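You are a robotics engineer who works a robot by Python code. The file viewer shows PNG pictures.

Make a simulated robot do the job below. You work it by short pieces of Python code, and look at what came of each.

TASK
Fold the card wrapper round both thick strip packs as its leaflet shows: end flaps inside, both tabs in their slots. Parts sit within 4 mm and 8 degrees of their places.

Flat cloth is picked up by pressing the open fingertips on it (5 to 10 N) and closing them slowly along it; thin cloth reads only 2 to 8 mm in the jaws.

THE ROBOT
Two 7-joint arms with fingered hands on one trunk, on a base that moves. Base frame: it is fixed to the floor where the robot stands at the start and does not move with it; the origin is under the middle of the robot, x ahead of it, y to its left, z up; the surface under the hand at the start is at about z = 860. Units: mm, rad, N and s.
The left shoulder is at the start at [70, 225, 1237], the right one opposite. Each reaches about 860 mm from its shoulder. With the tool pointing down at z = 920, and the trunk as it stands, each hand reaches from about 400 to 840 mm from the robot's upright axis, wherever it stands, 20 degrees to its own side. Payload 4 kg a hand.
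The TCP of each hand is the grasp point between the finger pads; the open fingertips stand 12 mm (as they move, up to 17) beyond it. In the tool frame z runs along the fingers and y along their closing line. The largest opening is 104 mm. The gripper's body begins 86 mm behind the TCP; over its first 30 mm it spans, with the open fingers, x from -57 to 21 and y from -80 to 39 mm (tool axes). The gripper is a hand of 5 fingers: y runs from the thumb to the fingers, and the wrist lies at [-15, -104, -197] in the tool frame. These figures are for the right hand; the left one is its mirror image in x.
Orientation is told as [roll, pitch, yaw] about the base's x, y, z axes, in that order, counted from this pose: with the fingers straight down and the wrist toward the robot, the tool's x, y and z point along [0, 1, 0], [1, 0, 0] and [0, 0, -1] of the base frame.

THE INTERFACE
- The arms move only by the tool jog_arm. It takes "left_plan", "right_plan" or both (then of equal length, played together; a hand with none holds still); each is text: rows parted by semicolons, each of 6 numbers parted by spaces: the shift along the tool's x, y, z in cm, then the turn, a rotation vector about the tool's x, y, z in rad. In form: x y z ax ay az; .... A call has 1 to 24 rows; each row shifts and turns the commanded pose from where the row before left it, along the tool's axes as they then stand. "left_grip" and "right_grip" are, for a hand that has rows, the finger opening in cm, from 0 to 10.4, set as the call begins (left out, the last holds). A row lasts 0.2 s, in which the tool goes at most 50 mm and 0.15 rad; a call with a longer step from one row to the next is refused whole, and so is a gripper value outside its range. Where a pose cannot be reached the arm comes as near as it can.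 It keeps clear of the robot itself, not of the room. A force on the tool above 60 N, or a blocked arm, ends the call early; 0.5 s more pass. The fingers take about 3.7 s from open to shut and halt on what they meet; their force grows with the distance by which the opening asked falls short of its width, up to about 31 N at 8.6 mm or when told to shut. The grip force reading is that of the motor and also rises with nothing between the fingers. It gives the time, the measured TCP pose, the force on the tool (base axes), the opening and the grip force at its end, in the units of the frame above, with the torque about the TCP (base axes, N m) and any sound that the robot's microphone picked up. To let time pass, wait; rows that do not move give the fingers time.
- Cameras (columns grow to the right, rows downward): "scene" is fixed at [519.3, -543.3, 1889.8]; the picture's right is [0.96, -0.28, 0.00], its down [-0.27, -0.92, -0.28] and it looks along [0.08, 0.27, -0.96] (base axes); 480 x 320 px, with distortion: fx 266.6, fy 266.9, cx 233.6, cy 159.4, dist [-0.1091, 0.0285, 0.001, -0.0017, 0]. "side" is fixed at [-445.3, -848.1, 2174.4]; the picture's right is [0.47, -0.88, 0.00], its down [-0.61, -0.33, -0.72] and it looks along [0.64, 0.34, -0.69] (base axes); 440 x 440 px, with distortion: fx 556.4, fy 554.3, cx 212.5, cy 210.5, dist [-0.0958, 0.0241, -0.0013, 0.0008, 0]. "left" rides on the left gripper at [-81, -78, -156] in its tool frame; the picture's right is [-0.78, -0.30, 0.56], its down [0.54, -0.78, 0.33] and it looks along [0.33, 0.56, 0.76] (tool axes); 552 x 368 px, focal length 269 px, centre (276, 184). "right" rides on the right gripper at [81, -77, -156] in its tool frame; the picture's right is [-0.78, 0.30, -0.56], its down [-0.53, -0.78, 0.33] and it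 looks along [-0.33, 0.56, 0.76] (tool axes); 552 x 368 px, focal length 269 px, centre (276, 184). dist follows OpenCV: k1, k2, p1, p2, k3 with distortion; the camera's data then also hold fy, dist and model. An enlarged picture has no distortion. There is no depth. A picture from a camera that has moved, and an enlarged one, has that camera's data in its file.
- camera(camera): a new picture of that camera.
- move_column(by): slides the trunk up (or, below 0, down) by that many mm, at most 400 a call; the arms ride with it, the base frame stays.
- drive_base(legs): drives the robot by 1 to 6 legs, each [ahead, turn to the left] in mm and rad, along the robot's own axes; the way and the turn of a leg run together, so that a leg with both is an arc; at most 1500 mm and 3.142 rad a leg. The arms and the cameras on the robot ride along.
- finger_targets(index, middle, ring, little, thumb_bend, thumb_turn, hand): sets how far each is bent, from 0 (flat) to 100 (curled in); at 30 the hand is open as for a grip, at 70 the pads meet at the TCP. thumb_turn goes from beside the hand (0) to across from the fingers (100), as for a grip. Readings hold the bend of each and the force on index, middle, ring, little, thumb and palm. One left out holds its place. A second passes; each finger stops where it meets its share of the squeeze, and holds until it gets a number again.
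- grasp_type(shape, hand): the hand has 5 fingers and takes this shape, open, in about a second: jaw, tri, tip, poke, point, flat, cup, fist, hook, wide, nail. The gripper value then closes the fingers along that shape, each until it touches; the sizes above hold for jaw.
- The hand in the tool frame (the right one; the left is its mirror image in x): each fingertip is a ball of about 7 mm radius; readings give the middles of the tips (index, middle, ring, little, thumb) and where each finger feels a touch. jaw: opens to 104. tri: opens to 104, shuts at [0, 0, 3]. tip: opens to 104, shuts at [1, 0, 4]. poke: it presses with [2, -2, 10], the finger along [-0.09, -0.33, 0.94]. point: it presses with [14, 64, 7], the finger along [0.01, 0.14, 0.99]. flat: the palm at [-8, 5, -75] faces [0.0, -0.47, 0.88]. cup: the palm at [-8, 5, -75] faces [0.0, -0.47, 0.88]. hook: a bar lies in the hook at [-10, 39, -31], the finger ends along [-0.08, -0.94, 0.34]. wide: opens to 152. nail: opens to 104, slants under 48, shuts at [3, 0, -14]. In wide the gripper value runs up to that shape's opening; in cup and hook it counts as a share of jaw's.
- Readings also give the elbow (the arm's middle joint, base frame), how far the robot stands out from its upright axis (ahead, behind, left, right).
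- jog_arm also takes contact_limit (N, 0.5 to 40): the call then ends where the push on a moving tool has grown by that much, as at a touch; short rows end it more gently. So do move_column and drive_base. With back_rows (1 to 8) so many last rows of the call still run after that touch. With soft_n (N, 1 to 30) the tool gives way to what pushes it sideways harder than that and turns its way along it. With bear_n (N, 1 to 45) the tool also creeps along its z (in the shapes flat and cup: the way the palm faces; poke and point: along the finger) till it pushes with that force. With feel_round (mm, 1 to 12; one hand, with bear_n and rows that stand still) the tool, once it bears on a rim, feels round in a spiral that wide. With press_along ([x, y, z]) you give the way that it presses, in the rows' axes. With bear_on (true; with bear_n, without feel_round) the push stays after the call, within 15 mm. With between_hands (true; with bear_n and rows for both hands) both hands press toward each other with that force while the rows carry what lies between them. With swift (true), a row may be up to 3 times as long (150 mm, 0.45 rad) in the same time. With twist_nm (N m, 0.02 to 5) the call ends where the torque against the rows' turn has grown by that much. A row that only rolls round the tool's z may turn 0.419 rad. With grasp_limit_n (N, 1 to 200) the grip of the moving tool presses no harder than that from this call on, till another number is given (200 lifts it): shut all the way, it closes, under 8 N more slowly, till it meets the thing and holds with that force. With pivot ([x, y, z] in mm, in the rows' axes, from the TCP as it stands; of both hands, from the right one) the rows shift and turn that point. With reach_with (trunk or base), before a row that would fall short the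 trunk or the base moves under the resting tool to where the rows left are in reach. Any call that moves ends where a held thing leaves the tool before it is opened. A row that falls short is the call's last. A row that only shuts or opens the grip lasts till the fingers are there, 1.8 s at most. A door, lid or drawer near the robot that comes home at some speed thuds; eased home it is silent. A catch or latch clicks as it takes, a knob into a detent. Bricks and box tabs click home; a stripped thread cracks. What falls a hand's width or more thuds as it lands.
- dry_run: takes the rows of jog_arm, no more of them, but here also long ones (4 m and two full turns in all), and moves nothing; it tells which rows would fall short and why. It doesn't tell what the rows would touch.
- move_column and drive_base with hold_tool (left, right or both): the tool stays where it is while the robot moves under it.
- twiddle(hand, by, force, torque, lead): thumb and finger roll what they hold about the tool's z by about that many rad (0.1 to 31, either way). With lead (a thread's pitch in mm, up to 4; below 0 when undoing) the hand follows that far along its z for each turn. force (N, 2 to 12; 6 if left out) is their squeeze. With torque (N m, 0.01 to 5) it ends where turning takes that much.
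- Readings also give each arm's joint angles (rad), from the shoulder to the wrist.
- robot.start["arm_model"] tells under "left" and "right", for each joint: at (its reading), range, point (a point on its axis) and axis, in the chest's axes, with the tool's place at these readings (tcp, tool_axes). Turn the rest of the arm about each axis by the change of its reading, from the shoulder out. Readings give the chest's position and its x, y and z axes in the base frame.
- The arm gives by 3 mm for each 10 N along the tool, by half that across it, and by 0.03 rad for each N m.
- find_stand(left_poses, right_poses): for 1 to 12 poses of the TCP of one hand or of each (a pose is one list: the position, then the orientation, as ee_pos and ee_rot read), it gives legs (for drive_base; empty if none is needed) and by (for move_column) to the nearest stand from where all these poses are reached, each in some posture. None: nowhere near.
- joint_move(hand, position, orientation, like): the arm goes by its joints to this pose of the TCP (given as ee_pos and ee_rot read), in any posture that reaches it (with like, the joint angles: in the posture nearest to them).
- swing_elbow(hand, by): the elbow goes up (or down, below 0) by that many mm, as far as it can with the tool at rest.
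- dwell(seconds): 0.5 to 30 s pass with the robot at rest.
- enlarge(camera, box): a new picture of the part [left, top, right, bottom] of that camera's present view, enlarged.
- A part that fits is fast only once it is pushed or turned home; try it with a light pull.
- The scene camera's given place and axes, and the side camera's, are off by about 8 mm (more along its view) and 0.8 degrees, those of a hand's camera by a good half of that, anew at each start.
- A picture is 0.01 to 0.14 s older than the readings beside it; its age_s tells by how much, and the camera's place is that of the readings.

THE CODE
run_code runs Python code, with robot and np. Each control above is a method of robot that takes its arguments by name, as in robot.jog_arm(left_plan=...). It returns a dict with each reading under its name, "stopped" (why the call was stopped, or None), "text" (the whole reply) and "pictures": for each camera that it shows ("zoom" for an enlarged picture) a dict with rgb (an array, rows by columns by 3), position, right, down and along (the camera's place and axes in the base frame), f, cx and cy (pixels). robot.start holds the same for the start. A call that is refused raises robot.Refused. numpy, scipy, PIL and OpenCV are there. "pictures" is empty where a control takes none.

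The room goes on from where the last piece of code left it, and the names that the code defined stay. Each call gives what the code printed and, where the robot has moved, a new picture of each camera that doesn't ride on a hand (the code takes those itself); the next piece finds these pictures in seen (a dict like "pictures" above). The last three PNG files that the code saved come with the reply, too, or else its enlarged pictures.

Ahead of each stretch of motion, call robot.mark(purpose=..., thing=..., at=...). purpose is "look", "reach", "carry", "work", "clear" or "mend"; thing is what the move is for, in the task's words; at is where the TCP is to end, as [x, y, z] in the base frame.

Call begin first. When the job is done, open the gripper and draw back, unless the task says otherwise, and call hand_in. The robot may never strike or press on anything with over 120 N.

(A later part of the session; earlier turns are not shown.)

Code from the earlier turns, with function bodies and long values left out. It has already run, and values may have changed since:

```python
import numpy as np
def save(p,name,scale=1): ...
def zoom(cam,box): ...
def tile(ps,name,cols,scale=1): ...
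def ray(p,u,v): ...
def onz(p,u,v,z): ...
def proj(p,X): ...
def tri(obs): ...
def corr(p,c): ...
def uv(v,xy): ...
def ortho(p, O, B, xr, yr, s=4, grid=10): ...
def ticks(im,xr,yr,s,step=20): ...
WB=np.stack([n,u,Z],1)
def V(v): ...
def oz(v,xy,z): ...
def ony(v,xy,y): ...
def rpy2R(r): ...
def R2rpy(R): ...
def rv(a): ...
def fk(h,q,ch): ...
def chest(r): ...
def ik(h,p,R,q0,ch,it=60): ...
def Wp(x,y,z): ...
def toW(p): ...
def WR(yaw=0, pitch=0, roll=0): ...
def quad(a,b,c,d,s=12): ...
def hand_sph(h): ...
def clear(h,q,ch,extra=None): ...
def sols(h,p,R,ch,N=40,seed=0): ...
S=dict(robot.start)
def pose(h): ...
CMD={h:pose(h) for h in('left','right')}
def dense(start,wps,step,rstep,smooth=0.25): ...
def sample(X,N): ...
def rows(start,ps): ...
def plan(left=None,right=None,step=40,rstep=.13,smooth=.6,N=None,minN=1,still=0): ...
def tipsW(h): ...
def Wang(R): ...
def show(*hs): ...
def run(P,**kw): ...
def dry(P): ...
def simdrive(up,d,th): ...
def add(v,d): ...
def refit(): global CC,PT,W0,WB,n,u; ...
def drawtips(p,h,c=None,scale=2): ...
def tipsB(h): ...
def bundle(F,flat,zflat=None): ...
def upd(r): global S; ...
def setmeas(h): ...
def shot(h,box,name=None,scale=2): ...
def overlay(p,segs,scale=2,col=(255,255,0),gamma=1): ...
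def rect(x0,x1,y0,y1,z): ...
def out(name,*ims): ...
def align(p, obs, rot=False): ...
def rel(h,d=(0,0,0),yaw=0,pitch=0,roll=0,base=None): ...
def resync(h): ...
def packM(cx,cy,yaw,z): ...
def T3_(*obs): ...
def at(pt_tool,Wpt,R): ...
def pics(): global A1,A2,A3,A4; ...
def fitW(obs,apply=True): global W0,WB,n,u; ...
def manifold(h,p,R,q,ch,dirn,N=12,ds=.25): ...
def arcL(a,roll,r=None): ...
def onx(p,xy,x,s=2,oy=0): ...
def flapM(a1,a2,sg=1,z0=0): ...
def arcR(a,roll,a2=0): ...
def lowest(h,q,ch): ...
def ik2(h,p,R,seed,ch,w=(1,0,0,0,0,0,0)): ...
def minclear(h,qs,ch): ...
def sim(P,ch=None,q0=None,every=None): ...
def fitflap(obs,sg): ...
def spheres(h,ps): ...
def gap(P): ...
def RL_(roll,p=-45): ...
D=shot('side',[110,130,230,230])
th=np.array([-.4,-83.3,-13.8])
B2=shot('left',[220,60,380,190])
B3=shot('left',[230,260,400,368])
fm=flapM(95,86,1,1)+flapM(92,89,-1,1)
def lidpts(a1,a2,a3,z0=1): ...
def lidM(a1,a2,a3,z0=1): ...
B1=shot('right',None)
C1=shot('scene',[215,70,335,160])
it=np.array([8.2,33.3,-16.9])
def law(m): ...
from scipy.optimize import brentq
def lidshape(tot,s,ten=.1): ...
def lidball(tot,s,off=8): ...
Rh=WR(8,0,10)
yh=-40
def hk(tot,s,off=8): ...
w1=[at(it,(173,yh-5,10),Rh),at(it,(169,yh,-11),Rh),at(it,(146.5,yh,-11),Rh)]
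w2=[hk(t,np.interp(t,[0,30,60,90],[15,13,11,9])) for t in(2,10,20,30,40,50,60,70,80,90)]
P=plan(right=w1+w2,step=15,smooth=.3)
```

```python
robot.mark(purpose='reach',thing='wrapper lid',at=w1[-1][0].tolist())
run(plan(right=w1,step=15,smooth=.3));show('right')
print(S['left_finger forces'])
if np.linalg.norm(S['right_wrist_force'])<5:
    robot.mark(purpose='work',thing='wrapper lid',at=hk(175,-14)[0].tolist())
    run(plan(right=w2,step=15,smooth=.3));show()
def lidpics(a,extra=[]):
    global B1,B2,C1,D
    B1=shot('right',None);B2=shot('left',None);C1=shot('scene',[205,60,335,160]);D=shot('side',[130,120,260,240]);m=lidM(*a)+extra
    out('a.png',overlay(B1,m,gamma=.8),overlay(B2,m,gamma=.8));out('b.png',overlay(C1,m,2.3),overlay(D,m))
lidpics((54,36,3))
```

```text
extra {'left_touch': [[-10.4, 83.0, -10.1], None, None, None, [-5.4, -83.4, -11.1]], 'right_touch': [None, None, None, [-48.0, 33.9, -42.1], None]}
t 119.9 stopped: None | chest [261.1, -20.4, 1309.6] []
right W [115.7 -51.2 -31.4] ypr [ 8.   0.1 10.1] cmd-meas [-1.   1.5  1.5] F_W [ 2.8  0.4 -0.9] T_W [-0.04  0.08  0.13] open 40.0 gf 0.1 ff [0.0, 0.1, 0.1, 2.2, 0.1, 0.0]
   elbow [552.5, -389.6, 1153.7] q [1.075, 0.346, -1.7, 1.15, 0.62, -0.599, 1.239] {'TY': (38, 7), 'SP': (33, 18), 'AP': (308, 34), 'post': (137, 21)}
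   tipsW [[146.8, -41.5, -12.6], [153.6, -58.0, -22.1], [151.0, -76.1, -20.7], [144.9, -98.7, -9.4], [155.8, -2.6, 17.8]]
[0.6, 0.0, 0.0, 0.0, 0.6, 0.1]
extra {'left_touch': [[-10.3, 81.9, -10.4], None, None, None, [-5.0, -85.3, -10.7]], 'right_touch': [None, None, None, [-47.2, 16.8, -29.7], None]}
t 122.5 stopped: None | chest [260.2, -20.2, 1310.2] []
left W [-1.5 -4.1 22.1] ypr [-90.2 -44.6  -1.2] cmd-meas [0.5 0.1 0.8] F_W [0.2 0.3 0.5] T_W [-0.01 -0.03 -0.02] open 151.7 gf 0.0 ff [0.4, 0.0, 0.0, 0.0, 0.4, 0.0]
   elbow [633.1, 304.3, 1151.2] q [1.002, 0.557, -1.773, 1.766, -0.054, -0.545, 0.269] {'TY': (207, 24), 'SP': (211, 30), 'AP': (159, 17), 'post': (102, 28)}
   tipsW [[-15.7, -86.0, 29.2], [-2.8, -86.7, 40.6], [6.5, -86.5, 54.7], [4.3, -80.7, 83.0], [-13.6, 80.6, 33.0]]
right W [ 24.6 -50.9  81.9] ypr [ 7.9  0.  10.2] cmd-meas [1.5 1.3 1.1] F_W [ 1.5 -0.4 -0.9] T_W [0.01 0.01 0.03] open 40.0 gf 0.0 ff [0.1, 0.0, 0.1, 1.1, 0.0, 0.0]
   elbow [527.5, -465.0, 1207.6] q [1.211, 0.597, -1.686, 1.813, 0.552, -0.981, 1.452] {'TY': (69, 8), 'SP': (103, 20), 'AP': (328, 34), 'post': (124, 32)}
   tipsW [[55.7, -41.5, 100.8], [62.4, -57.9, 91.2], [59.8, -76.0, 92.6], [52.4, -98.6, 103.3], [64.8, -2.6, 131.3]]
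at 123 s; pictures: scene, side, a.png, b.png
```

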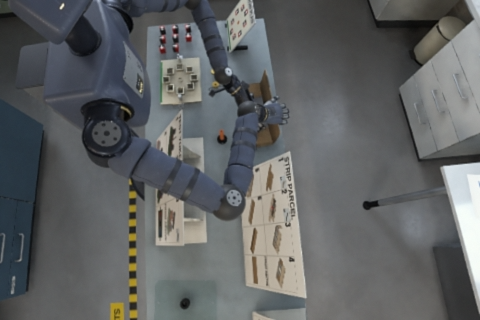

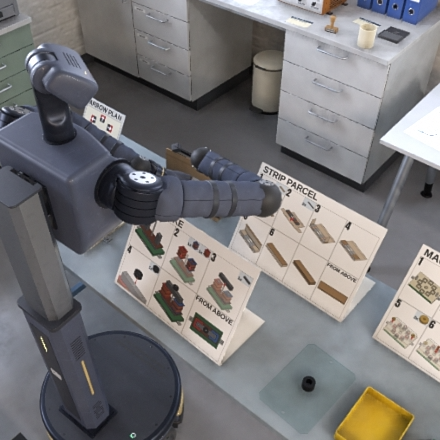

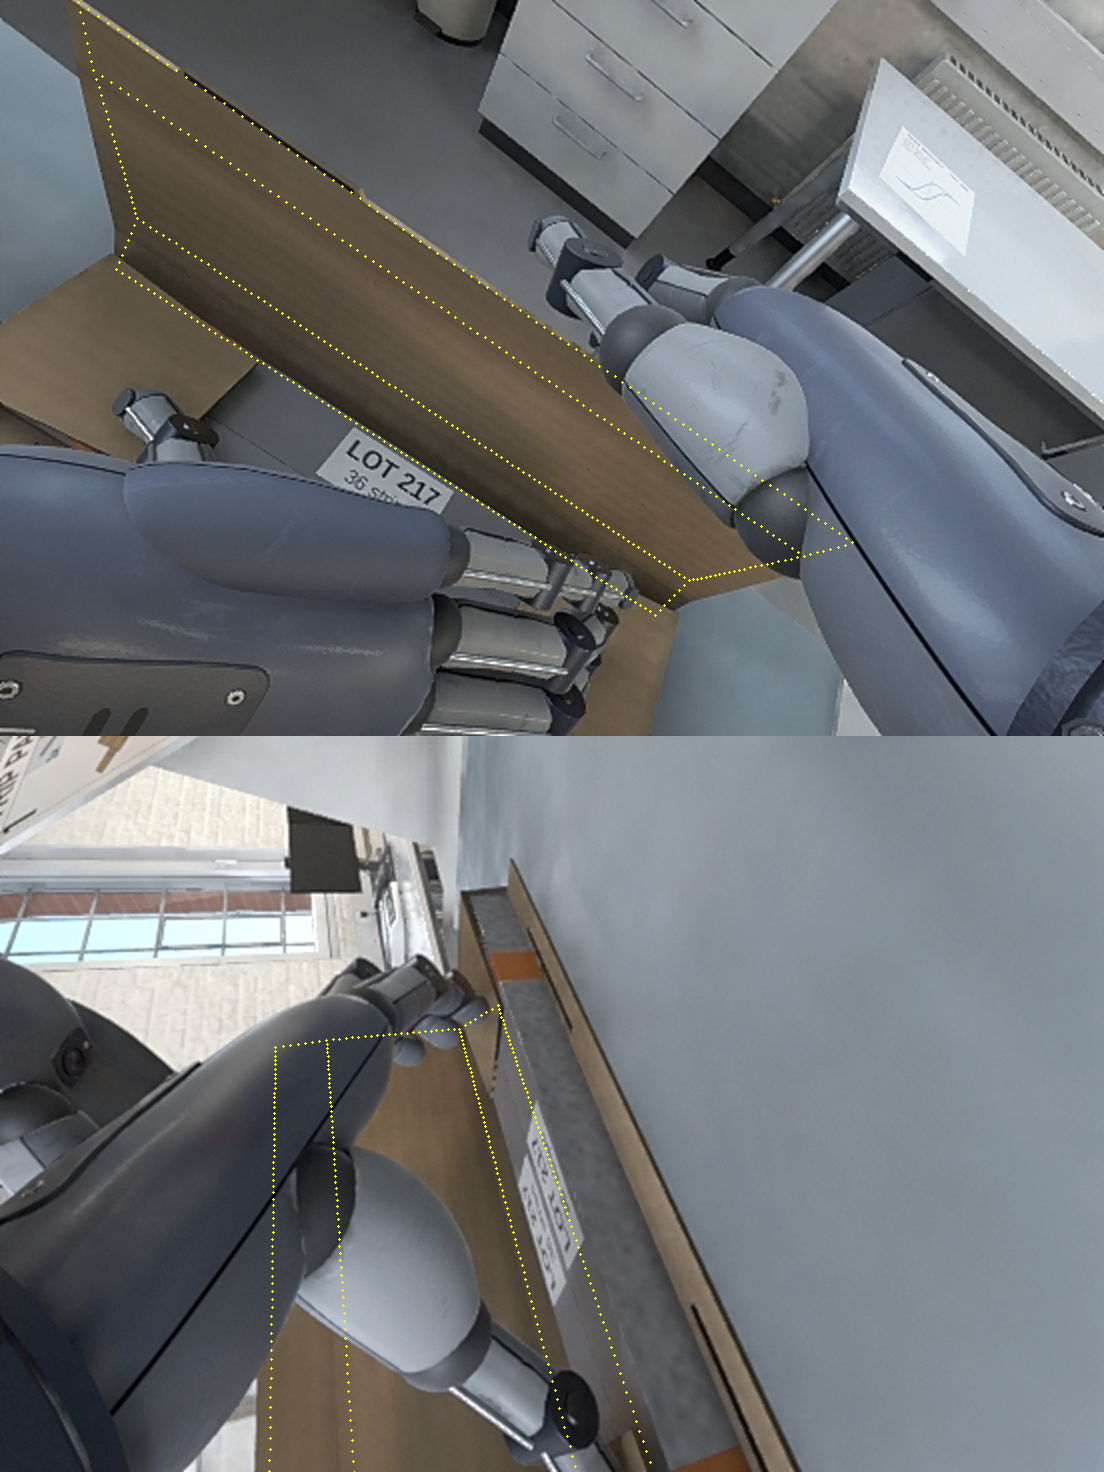

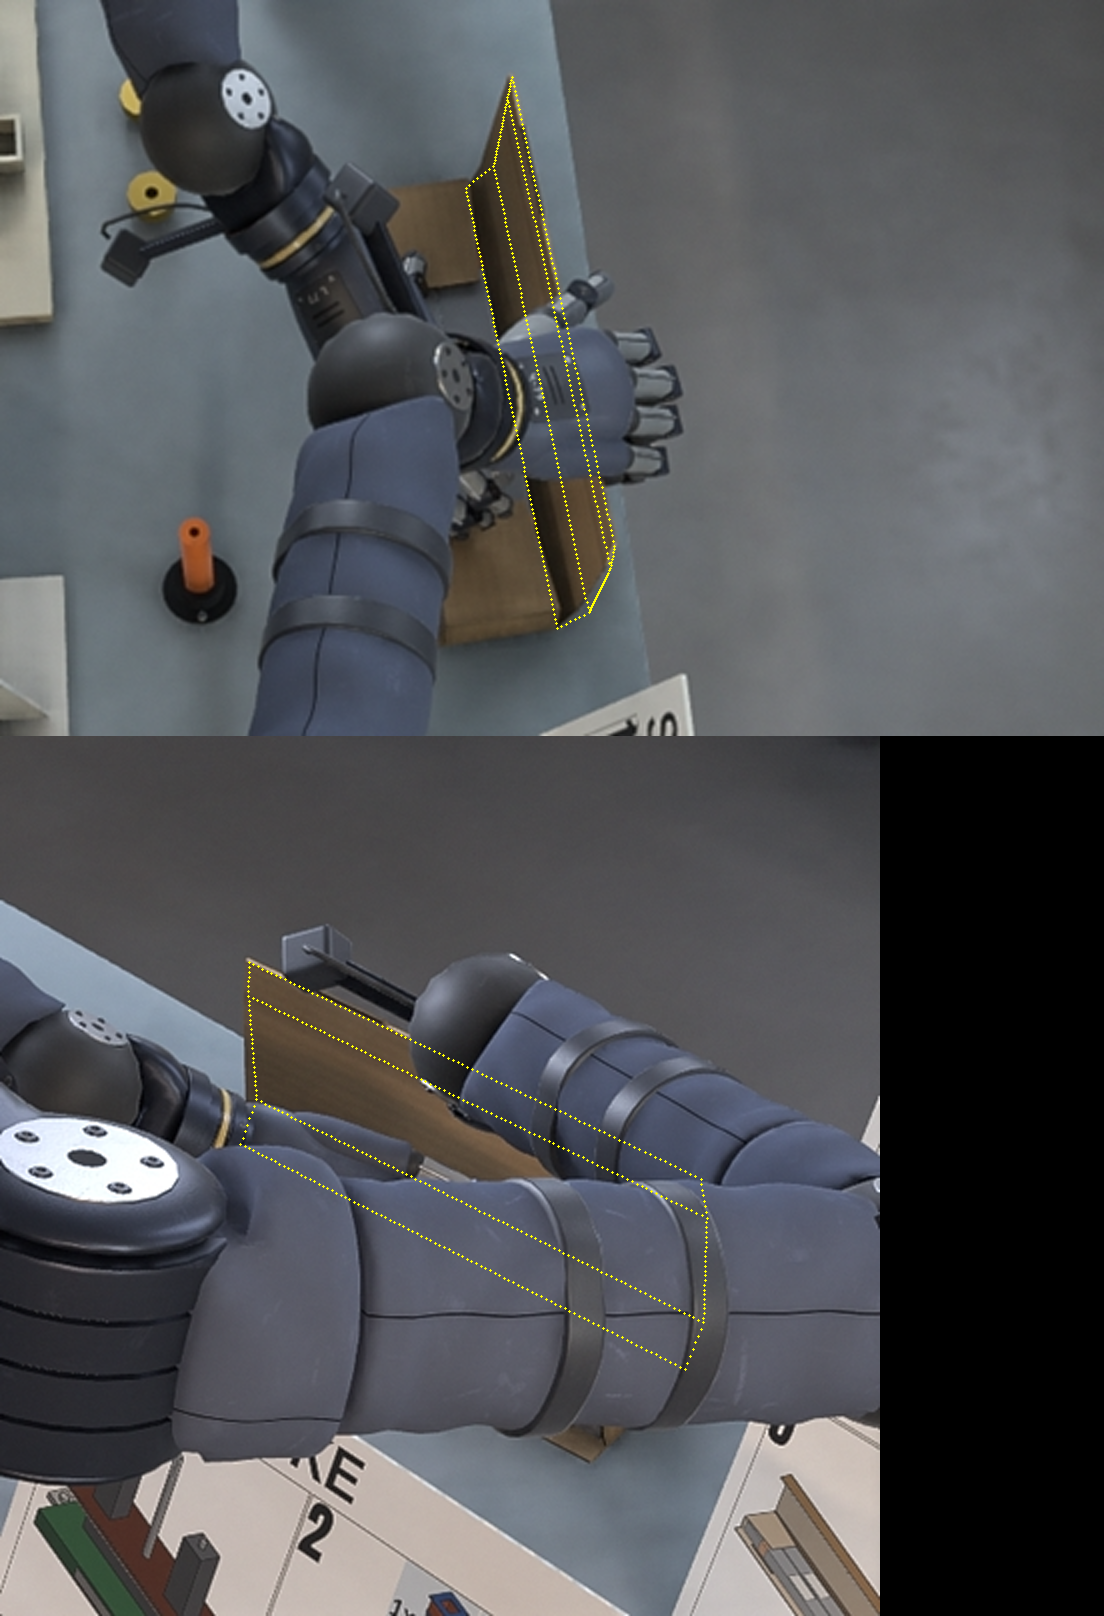

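```python
show('left','right')
```

```text
t 122.5 stopped: None | chest [260.2, -20.2, 1310.2] []
left W [-1.5 -4.1 22.1] ypr [-90.2 -44.6  -1.2] cmd-meas [0.5 0.1 0.8] F_W [0.2 0.3 0.5] T_W [-0.01 -0.03 -0.02] open 151.7 gf 0.0 ff [0.4, 0.0, 0.0, 0.0, 0.4, 0.0]
   elbow [633.1, 304.3, 1151.2] q [1.002, 0.557, -1.773, 1.766, -0.054, -0.545, 0.269] {'TY': (207, 24), 'SP': (211, 30), 'AP': (159, 17), 'post': (102, 28)}
   tipsW [[-15.7, -86.0, 29.2], [-2.8, -86.7, 40.6], [6.5, -86.5, 54.7], [4.3, -80.7, 83.0], [-13.6, 80.6, 33.0]]
right W [ 24.6 -50.9  81.9] ypr [ 7.9  0.  10.2] cmd-meas [1.5 1.3 1.1] F_W [ 1.5 -0.4 -0.9] T_W [0.01 0.01 0.03] open 40.0 gf 0.0 ff [0.1, 0.0, 0.1, 1.1, 0.0, 0.0]
   elbow [527.5, -465.0, 1207.6] q [1.211, 0.597, -1.686, 1.813, 0.552, -0.981, 1.452] {'TY': (69, 8), 'SP': (103, 20), 'AP': (328, 34), 'post': (124, 32)}
   tipsW [[55.7, -41.5, 100.8], [62.4, -57.9, 91.2], [59.8, -76.0, 92.6], [52.4, -98.6, 103.3], [64.8, -2.6, 131.3]]
at 123 s; pictures: none, as the robot has not moved
```

```python
lidpics((58,33,2),flapM(103,68,1)+flapM(93,80,-1))
out('c.png',overlay(B1,[],gamma=.8),overlay(B2,[],gamma=.8))
```

```text
at 123 s; pictures: a.png, b.png, c.png
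```

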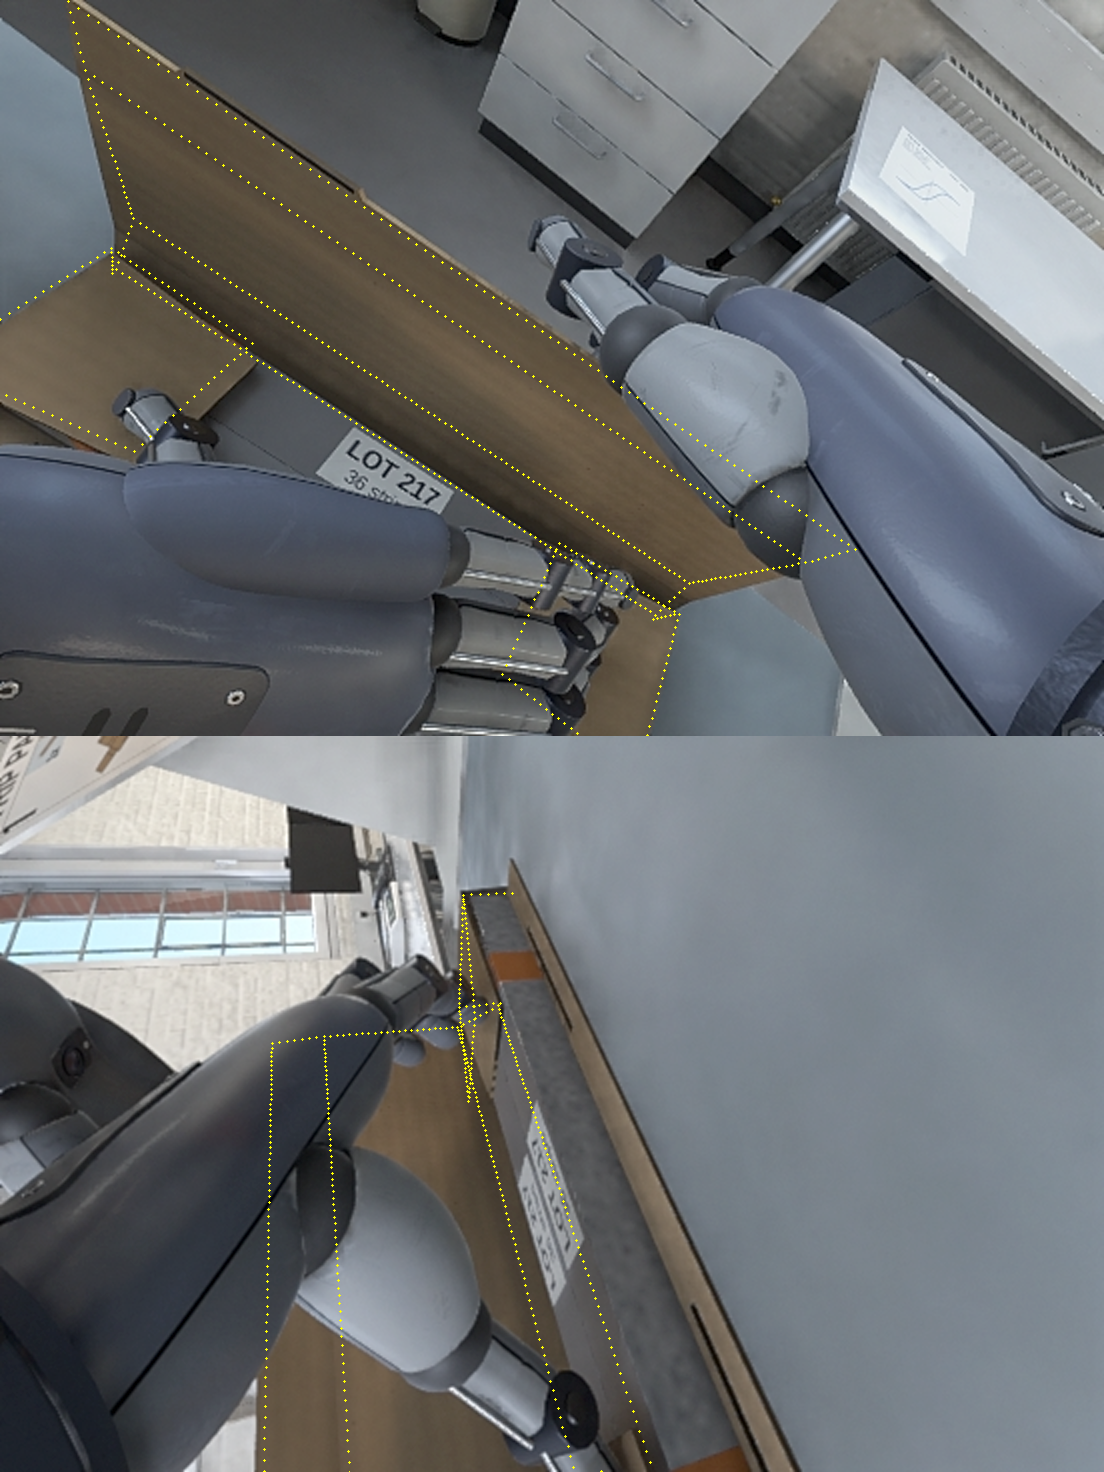

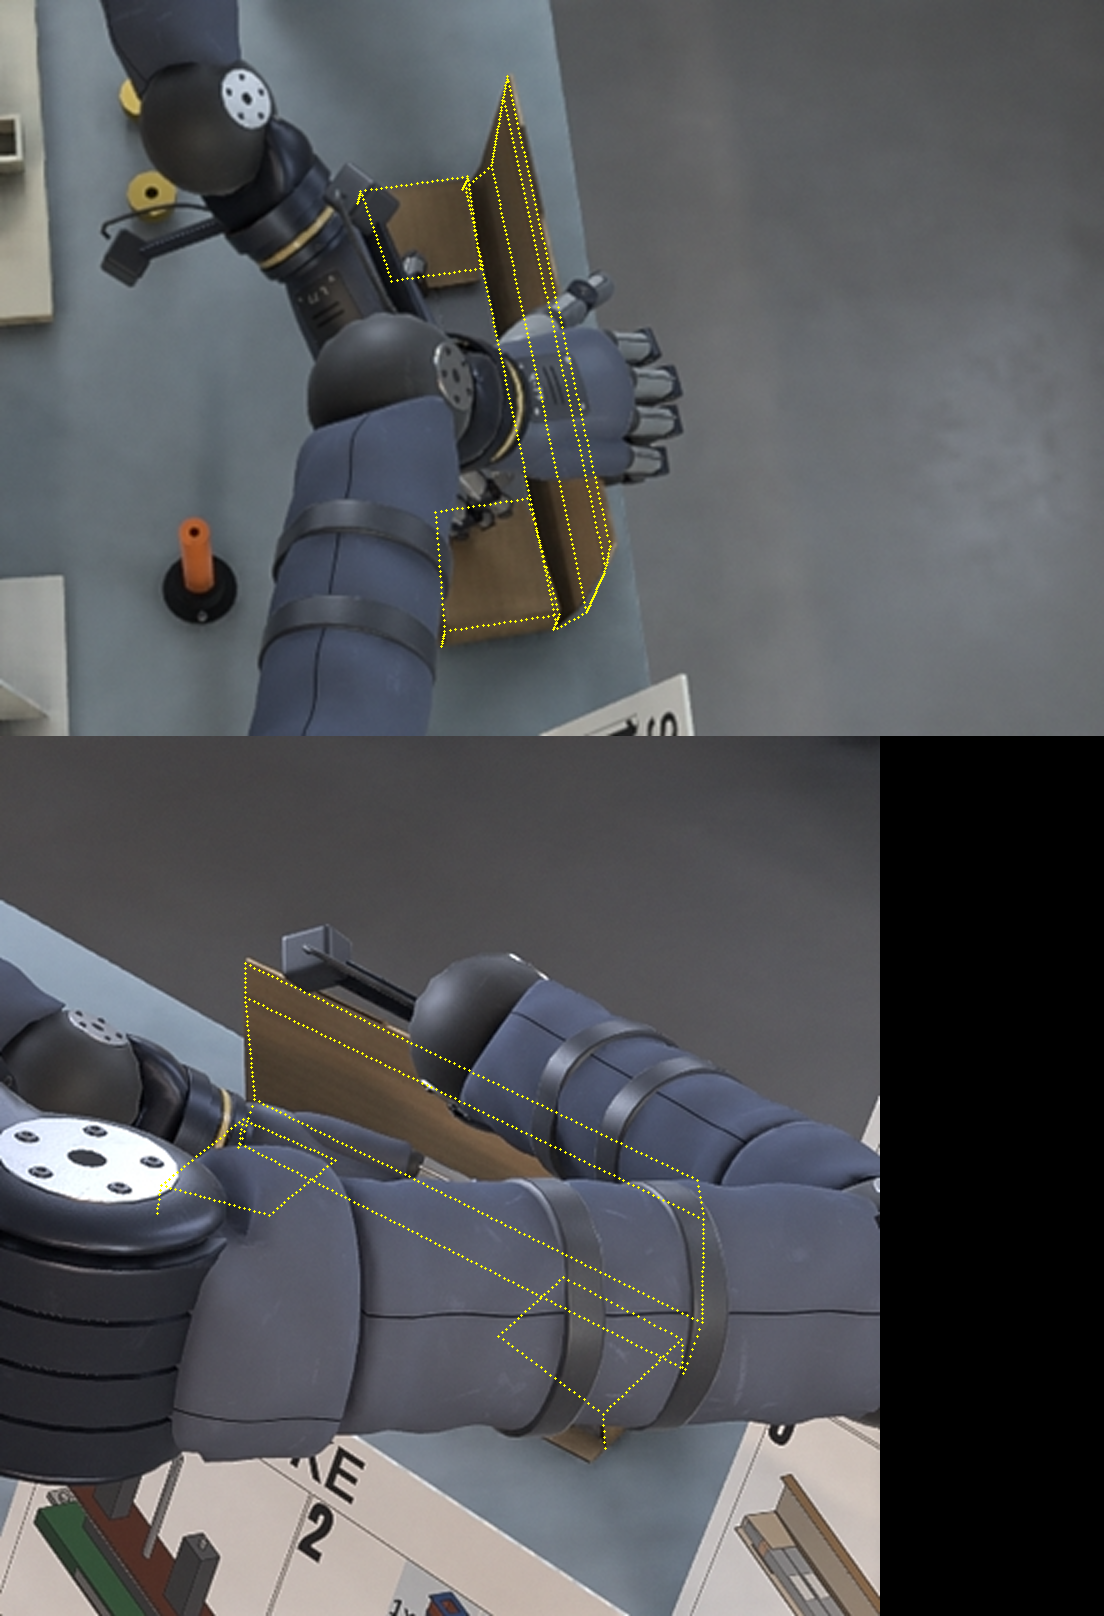

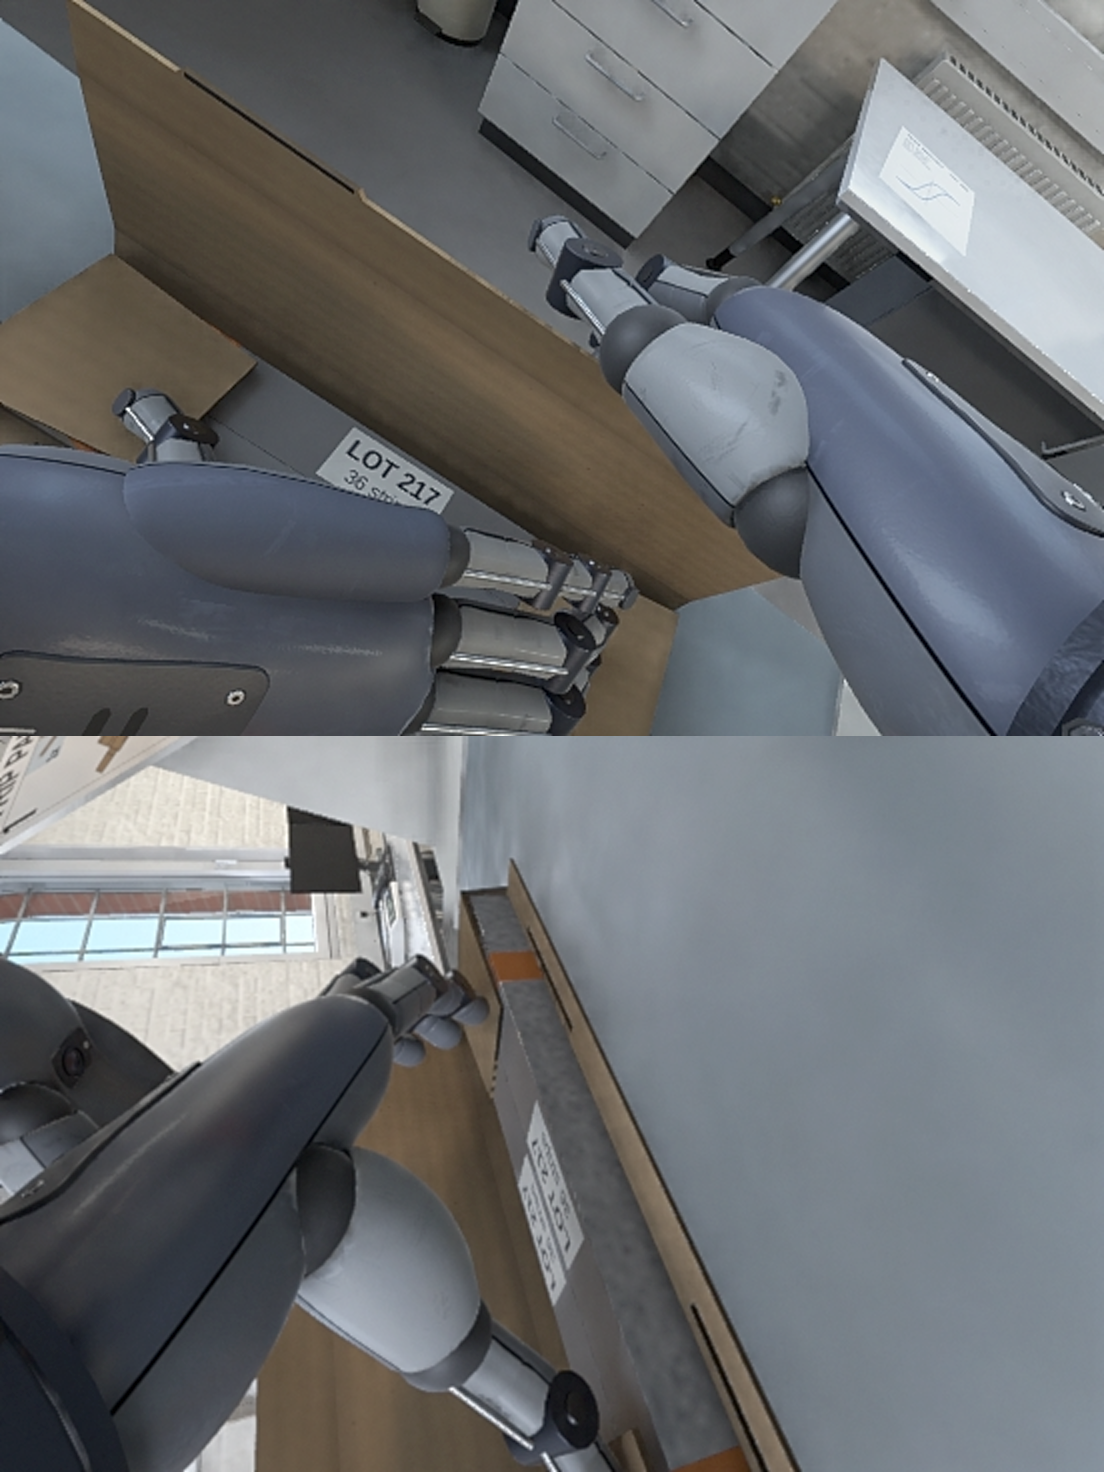

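```python
print(hand_sph('left'))
print(S['left_fingertips'],S['right_fingertips'])
print([k for k in S])
def hk2(tot,s,y,R,off=8,pt=None):
    b=lidball(tot,s,off);return at(it if pt is None else pt,(b[0],y,b[1]),R)
for tot,s in [(90,9),(110,8),(120,7),(130,5),(140,2),(150,-2),(165,-8),(175,-14)]:
    a=lidshape(tot,s);print(tot,np.round(a,1),np.round(lidpts(*a)[0],1).tolist(),lidball(tot,s).round(1))
for yy,R in [(-40,Rh),(-70,Rh),(-70,WR(20,0,15)),(-70,WR(20,10,10)),(-70,WR(30,5,10))]:
    P=plan(right=[hk(110,8),hk(130,5),hk2(150,-2,(yy-40)/2,R),hk2(175,-14,yy,R,16)],step=12)
    sim(P)
out('a.png',overlay(shot('scene',[130,30,350,200]),[],2))
```

```text
[[  15. -104. -197.   44.]
 [  15.  -70. -150.   40.]
 [  15.  -45. -125.   40.]
 [  32.  -10. -100.   27.]
 [   2.  -10. -100.   27.]
 [  36.   18.  -72.   20.]
 [  -2.   18.  -72.   20.]
 [  -0.  -40.  -80.   24.]
 [  -0.  -52.  -45.   14.]
 [ -81.  -77. -156.   16.]
 [ -86.  -85. -167.   20.]
 [ -50.  -80. -160.   12.]]
[[-6.0, 82.1, -13.8], [11.2, 83.0, -12.9], [27.7, 83.0, -16.4], [46.1, 77.7, -38.1], [-0.1, -84.4, -17.5]] [[8.3, 32.6, -16.9], [-10.3, 36.8, -10.4], [-27.4, 31.8, -15.0], [-46.5, 21.6, -29.5], [50.3, 47.5, -40.0]]
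['stopped', 'text', 't', 'left_ee_pos', 'left_ee_rot', 'left_wrist_force', 'left_ft_torque', 'left_grip_width', 'left_grasp_force', 'left_shape', 'left_bend', 'left_finger forces', 'left_fingertips', 'left_touch', 'left_joint angles', 'left_elbow', 'right_ee_pos', 'right_ee_rot', 'right_wrist_force', 'right_ft_torque', 'right_grip_width', 'right_grasp_force', 'right_shape', 'right_bend', 'right_finger forces', 'right_fingertips', 'right_touch', 'right_joint angles', 'right_elbow', "right joints allow a turn about the tool's z of", 'trunk travel left (down, up)', 'robot x, y, heading', 'stands out', 'chest position', 'chest axes', 'pictures']
90 [53.8 36.2  3.1] [[35.0, 1.0], [50.4, 22.0], [50.4, 92.5], [49.1, 116.9]] [ 57.9 101.9]
110 [64.6 45.4  3.2] [[35.0, 1.0], [46.1, 24.5], [22.0, 90.7], [12.4, 113.3]] [ 26.2 101.2]
120 [69.9 50.1  3.1] [[35.0, 1.0], [43.9, 25.4], [8.7, 86.5], [-4.7, 107.0]] [11.6 96.7]
130 [75.2 54.8  2.4] [[35.0, 1.0], [41.6, 26.1], [-3.7, 80.1], [-20.2, 98.2]] [-1.1 89.2]
140 [80.4 59.6  1.1] [[35.0, 1.0], [39.3, 26.6], [-14.7, 72.0], [-33.7, 87.3]] [-11.2  79.4]
150 [85.5 64.5  0. ] [[35.0, 1.0], [37.1, 26.9], [-24.0, 62.2], [-45.2, 74.4]] [-18.3  68.1]
165 [92. 73.  0.] [[35.0, 1.0], [34.1, 27.0], [-34.0, 45.2], [-57.7, 51.6]] [-24.2  50.9]
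175 [92. 83.  0.] [[35.0, 1.0], [34.1, 27.0], [-36.1, 33.1], [-60.5, 35.3]] [-21.5  39.9]
right 10 rows err 0.0 qmin [ 1.05  0.6  -1.75  1.84  0.28 -1.08  1.47] qmax [ 1.21  0.64 -1.69  1.99  0.54 -1.    1.62] elbow end [ 500. -469. 1169.] {'TY': (35, 8), 'SP': (108, 20), 'AP': (330, 34), 'post': (46, 26)}
right 10 rows err 0.0 qmin [ 1.05  0.6  -1.75  1.85  0.28 -1.07  1.47] qmax [ 1.21  0.72 -1.69  2.    0.53 -1.    1.6 ] elbow end [ 482. -490. 1178.] {'TY': (37, 9), 'SP': (95, 27), 'AP': (330, 34), 'post': (42, 32)}
right 11 rows err 0.0 qmin [ 1.05  0.6  -1.77  1.84  0.27 -1.06  1.45] qmax [ 1.21  0.81 -1.69  1.99  0.54 -0.67  1.55] elbow end [ 462. -509. 1187.] {'TY': (37, 9), 'SP': (72, 26), 'AP': (330, 34), 'post': (51, 32)}
right 10 rows err 0.0 qmin [ 1.15  0.6  -1.82  1.85  0.44 -1.06  1.21] qmax [ 1.22  0.75 -1.69  1.97  0.71 -0.73  1.54] elbow end [ 490. -500. 1212.] {'TY': (57, 8), 'SP': (75, 25), 'AP': (330, 34), 'post': (57, 32)}
right 11 rows err 0.0 qmin [ 1.15  0.6  -1.88  1.84  0.43 -1.06  1.12] qmax [ 1.23  0.79 -1.69  1.98  0.6  -0.57  1.54] elbow end [ 483. -507. 1217.] {'TY': (57, 8), 'SP': (62, 25), 'AP': (330, 34), 'post': (61, 32)}
at 123 s; pictures: a.png
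```

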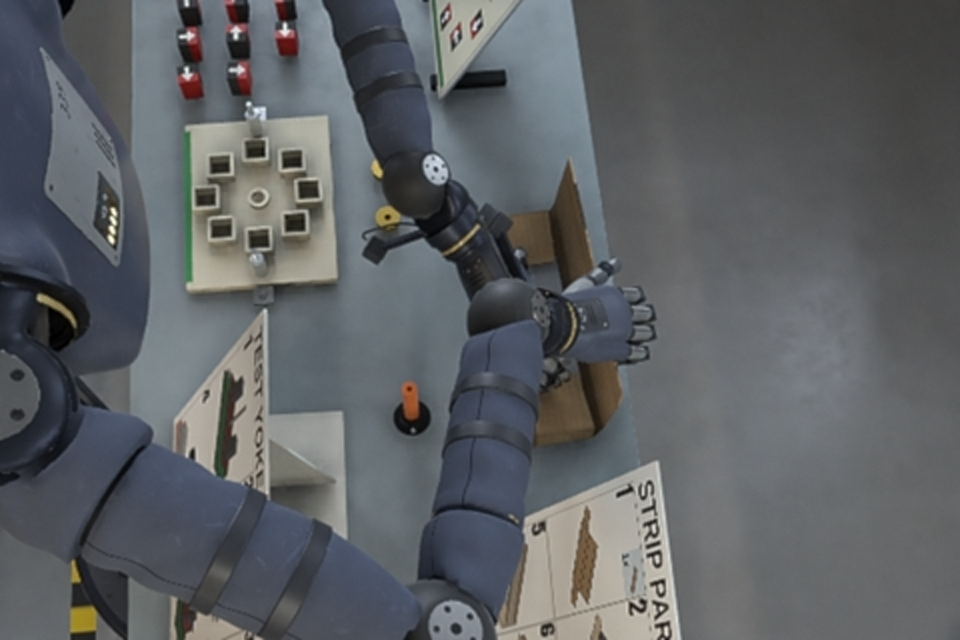

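```python
def hk3(tot,s,y,R,off=8):
    # pose at which the nearest hook fingertip touches the lid's outer face; index stays at W y
    T=np.array(S['right_fingertips'])[:4];Tw=T@R.T@WB;n=np.array([np.sin(np.radians(tot)),0,-np.cos(np.radians(tot))])
    k=int(np.argmin(Tw@n));b=lidball(tot,s,off)
    return at(T[k],(b[0],y+Tw[k,1]-Tw[0,1],b[1]),R)
def lidclear(ps,a,h='left'):
    sp=spheres(h,ps);w=toW(sp[:,:3]);p,A=lidpts(*a);p[3]=p[3]+2.5*np.array([np.cos(A[2]),np.sin(A[2])])
    L=np.vstack([np.linspace(p[i],p[i+1],40) for i in range(3)])
    d=np.linalg.norm(w[:,None,[0,2]]-L[None],axis=2).min(1)-sp[:,3]-1
    return round(d.min(),1),int(d.argmin())
def Rr(t): return WR(8+7*t,10*t,10)
Lt=np.array(S['left_fingertips']);mid=(Lt[0]+Lt[4])/2
m0=toW(CMD['left'][0]+CMD['left'][1]@mid);print('mid',m0.round(1))
def Lp(dx,dy,dz,p): return at(mid,m0+np.array([dx,dy,dz]),RL_(-1.3,p))
seq=[(90,9,0,(0,0,0,-45)),(97,9,.1,(0,2.5,0,-45)),(105,8,.2,(-2,2.5,0,-48)),(113,8,.35,(-4,2.5,0,-51.5)),(120,7,.5,(-6,2.5,0,-55)),
     (127,5,.6,(-13,2.5,0,-55)),(134,4,.7,(-22,2.5,0,-55)),(141,2,.8,(-35,2.5,0,-55)),(148,0,.9,(-52,2.5,2,-54)),(155,-3,1,(-70,5,6,-50))]
for tot,s,t,l in seq:
    R=Rr(t);pr=hk3(tot,s,-40,R);pl=Lp(*l);a=lidshape(tot,s)
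    print(tot,'lid-left',lidclear(pl,a),'lid-right',lidclear(pr,a,'right'),'Lcam',toW(spheres('left',pl)[10,:3]).round(),'Ltips',toW(spheres('left',pl)[[12,16],:3]).round(1).tolist(),'R tcp',toW(pr[0]).round(1),end=' ')
    gap({'left':[pl],'right':[pr]})
```

```text
mid [-14.2  -2.6  31.8]
90 lid-left (np.float64(34.3), 14) lid-right (np.float64(-1.0), 15) Lcam [-180.   82.   78.] Ltips [[-15.0, -85.9, 30.3], [-13.4, 80.7, 33.3]] R tcp [ 30.  -49.6  80.3] hand gap (16, 0, (np.int64(5), np.int64(8)))
97 lid-left (np.float64(27.5), 15) lid-right (np.float64(-1.0), 15) Lcam [-180.   85.   78.] Ltips [[-15.0, -83.4, 30.3], [-13.4, 83.2, 33.3]] R tcp [ 17.7 -50.1  82.1] hand gap (21, 0, (np.int64(5), np.int64(8)))
105 lid-left (np.float64(20.7), 15) lid-right (np.float64(-1.0), 15) Lcam [-184.   85.   70.] Ltips [[-16.8, -83.4, 30.3], [-15.6, 83.2, 33.3]] R tcp [  4.2 -50.6  81.5] hand gap (24, 0, (np.int64(5), np.int64(8)))
113 lid-left (np.float64(13.3), 15) lid-right (np.float64(-1.0), 12) Lcam [-188.   84.   59.] Ltips [[-18.6, -83.4, 30.2], [-17.8, 83.2, 33.4]] R tcp [-10.  -51.3  83.2] hand gap (17, 0, (np.int64(15), np.int64(14)))
120 lid-left (np.float64(6.8), 15) lid-right (np.float64(-1.0), 12) Lcam [-192.   84.   49.] Ltips [[-20.4, -83.4, 30.2], [-20.0, 83.2, 33.4]] R tcp [-20.1 -51.9  80.2] hand gap (12, 0, (np.int64(15), np.int64(14)))
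127 lid-left (np.float64(1.5), 15) lid-right (np.float64(-1.0), 13) Lcam [-199.   84.   49.] Ltips [[-27.4, -83.4, 30.2], [-27.0, 83.2, 33.4]] R tcp [-36.1 -52.4  85.3] hand gap (5, 0, (np.int64(15), np.int64(14)))
134 lid-left (np.float64(-3.3), 15) lid-right (np.float64(-1.0), 13) Lcam [-208.   84.   49.] Ltips [[-36.4, -83.4, 30.2], [-36.0, 83.2, 33.4]] R tcp [-44.7 -52.9  80.3] hand gap (5, 0, (np.int64(15), np.int64(14)))
141 lid-left (np.float64(-6.4), 15) lid-right (np.float64(-1.0), 13) Lcam [-221.   84.   49.] Ltips [[-49.4, -83.4, 30.2], [-49.0, 83.2, 33.4]] R tcp [-51.6 -53.3  73.9] hand gap (12, 0, (np.int64(15), np.int64(14)))
148 lid-left (np.float64(5.4), 15) lid-right (np.float64(-1.0), 13) Lcam [-237.   84.   54.] Ltips [[-66.4, -83.4, 32.2], [-65.9, 83.2, 35.4]] R tcp [-57.3 -53.8  66.9] hand gap (18, 0, (np.int64(14), np.int64(14)))
155 lid-left (np.float64(4.4), 14) lid-right (np.float64(-1.0), 13) Lcam [-253.   87.   70.] Ltips [[-84.7, -80.9, 36.2], [-83.7, 85.7, 39.4]] R tcp [-61.2 -54.2  59.3] hand gap (15, 0, (np.int64(15), np.int64(8)))
at 123 s; pictures: none, as the robot has not moved
```

```python
seq=[(97,9,.1,(0,2.5,0,-45)),(105,8,.2,(-1.5,2.5,0,-48)),(112,8,.35,(-3,2.5,0,-51.5)),(118,7,.5,(-4.5,2.5,0,-55))]
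P={'left':[],'right':[]}
full=np.array([(90,9,0,0,0,0,-45)]+[(a,b,c,*d) for a,b,c,d in seq],float)
for u in np.linspace(0,len(full)-1,9)[1:]:
    v=[np.interp(u,np.arange(len(full)),full[:,i]) for i in range(7)]
    P['right'].append(hk3(v[0],v[1],-40,Rr(v[2])));P['left'].append(Lp(*v[3:]))
sim(P);gap(P);dry(P)
robot.mark(purpose='work',thing='wrapper lid',at=[float(x) for x in P['right'][-1][0]])
r=run(P,contact_limit=6);show()
a=lidshape(118,7);lidpics(a,flapM(97,77,1)+flapM(98,78,-1))
out('c.png',overlay(B1,[],gamma=.8),overlay(B2,[],gamma=.8))
```

```text
left 8 rows err 0.0 qmin [ 0.84  0.56 -1.77  1.76 -0.38 -0.59  0.27] qmax [ 1.    0.58 -1.67  1.78 -0.06 -0.54  0.3 ] elbow end [ 602.  317. 1117.] {'TY': (198, 24), 'SP': (212, 30), 'AP': (159, 17), 'post': (94, 28)}
right 8 rows err 0.0 qmin [ 1.21  0.59 -1.71  1.8   0.57 -0.99  1.39] qmax [ 1.22  0.65 -1.69  1.91  0.63 -0.97  1.44] elbow end [ 518. -475. 1214.] {'TY': (69, 7), 'SP': (102, 20), 'AP': (328, 34), 'post': (90, 32)}
hand gap (14, 7, (np.int64(15), np.int64(14)))
['every row is in reach']
extra {'left_touch': [[-11.2, 81.5, -10.8], None, None, None, [-5.8, -84.8, -12.1]], 'right_touch': [[12.5, 29.5, -8.7], None, None, None, None]}
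t 125.0 stopped: None | chest [260.7, -20.3, 1310.2] []
left W [-4.5 -2.1 24.9] ypr [-90.6 -54.9  -1.7] cmd-meas [0.4 0.6 0.5] F_W [-0.3 -0.1  1.1] T_W [0.03 0.02 0.03] open 151.8 gf 0.1 ff [0.4, 0.0, 0.0, 0.0, 0.5, 0.0]
   elbow [598.6, 316.1, 1115.8] q [0.838, 0.579, -1.67, 1.787, -0.374, -0.59, 0.293] {'TY': (199, 24), 'SP': (212, 30), 'AP': (168, 17), 'post': (94, 28)}
   tipsW [[-19.7, -84.0, 29.6], [-9.1, -84.7, 43.2], [-2.5, -84.4, 58.7], [-9.6, -78.5, 86.1], [-18.4, 82.6, 33.1]]
right W [-16.4 -54.1  80.3] ypr [11.2  4.8 10.1] cmd-meas [-0.7  2.1  0.8] F_W [ 2.6 -1.   0.3] T_W [ 0.02  0.   -0.01] open 39.7 gf 0.0 ff [2.1, 0.1, 0.1, 0.0, 0.1, 0.0]
   elbow [513.7, -477.9, 1209.6] q [1.208, 0.651, -1.695, 1.915, 0.621, -0.983, 1.396] {'TY': (68, 8), 'SP': (116, 20), 'AP': (348, 34), 'post': (89, 32)}
   tipsW [[16.8, -42.0, 96.5], [22.4, -58.3, 86.9], [21.2, -76.6, 88.4], [16.8, -100.5, 100.0], [23.6, -2.9, 126.8]]
at 125 s; pictures: scene, side, a.png, b.png, c.png
```

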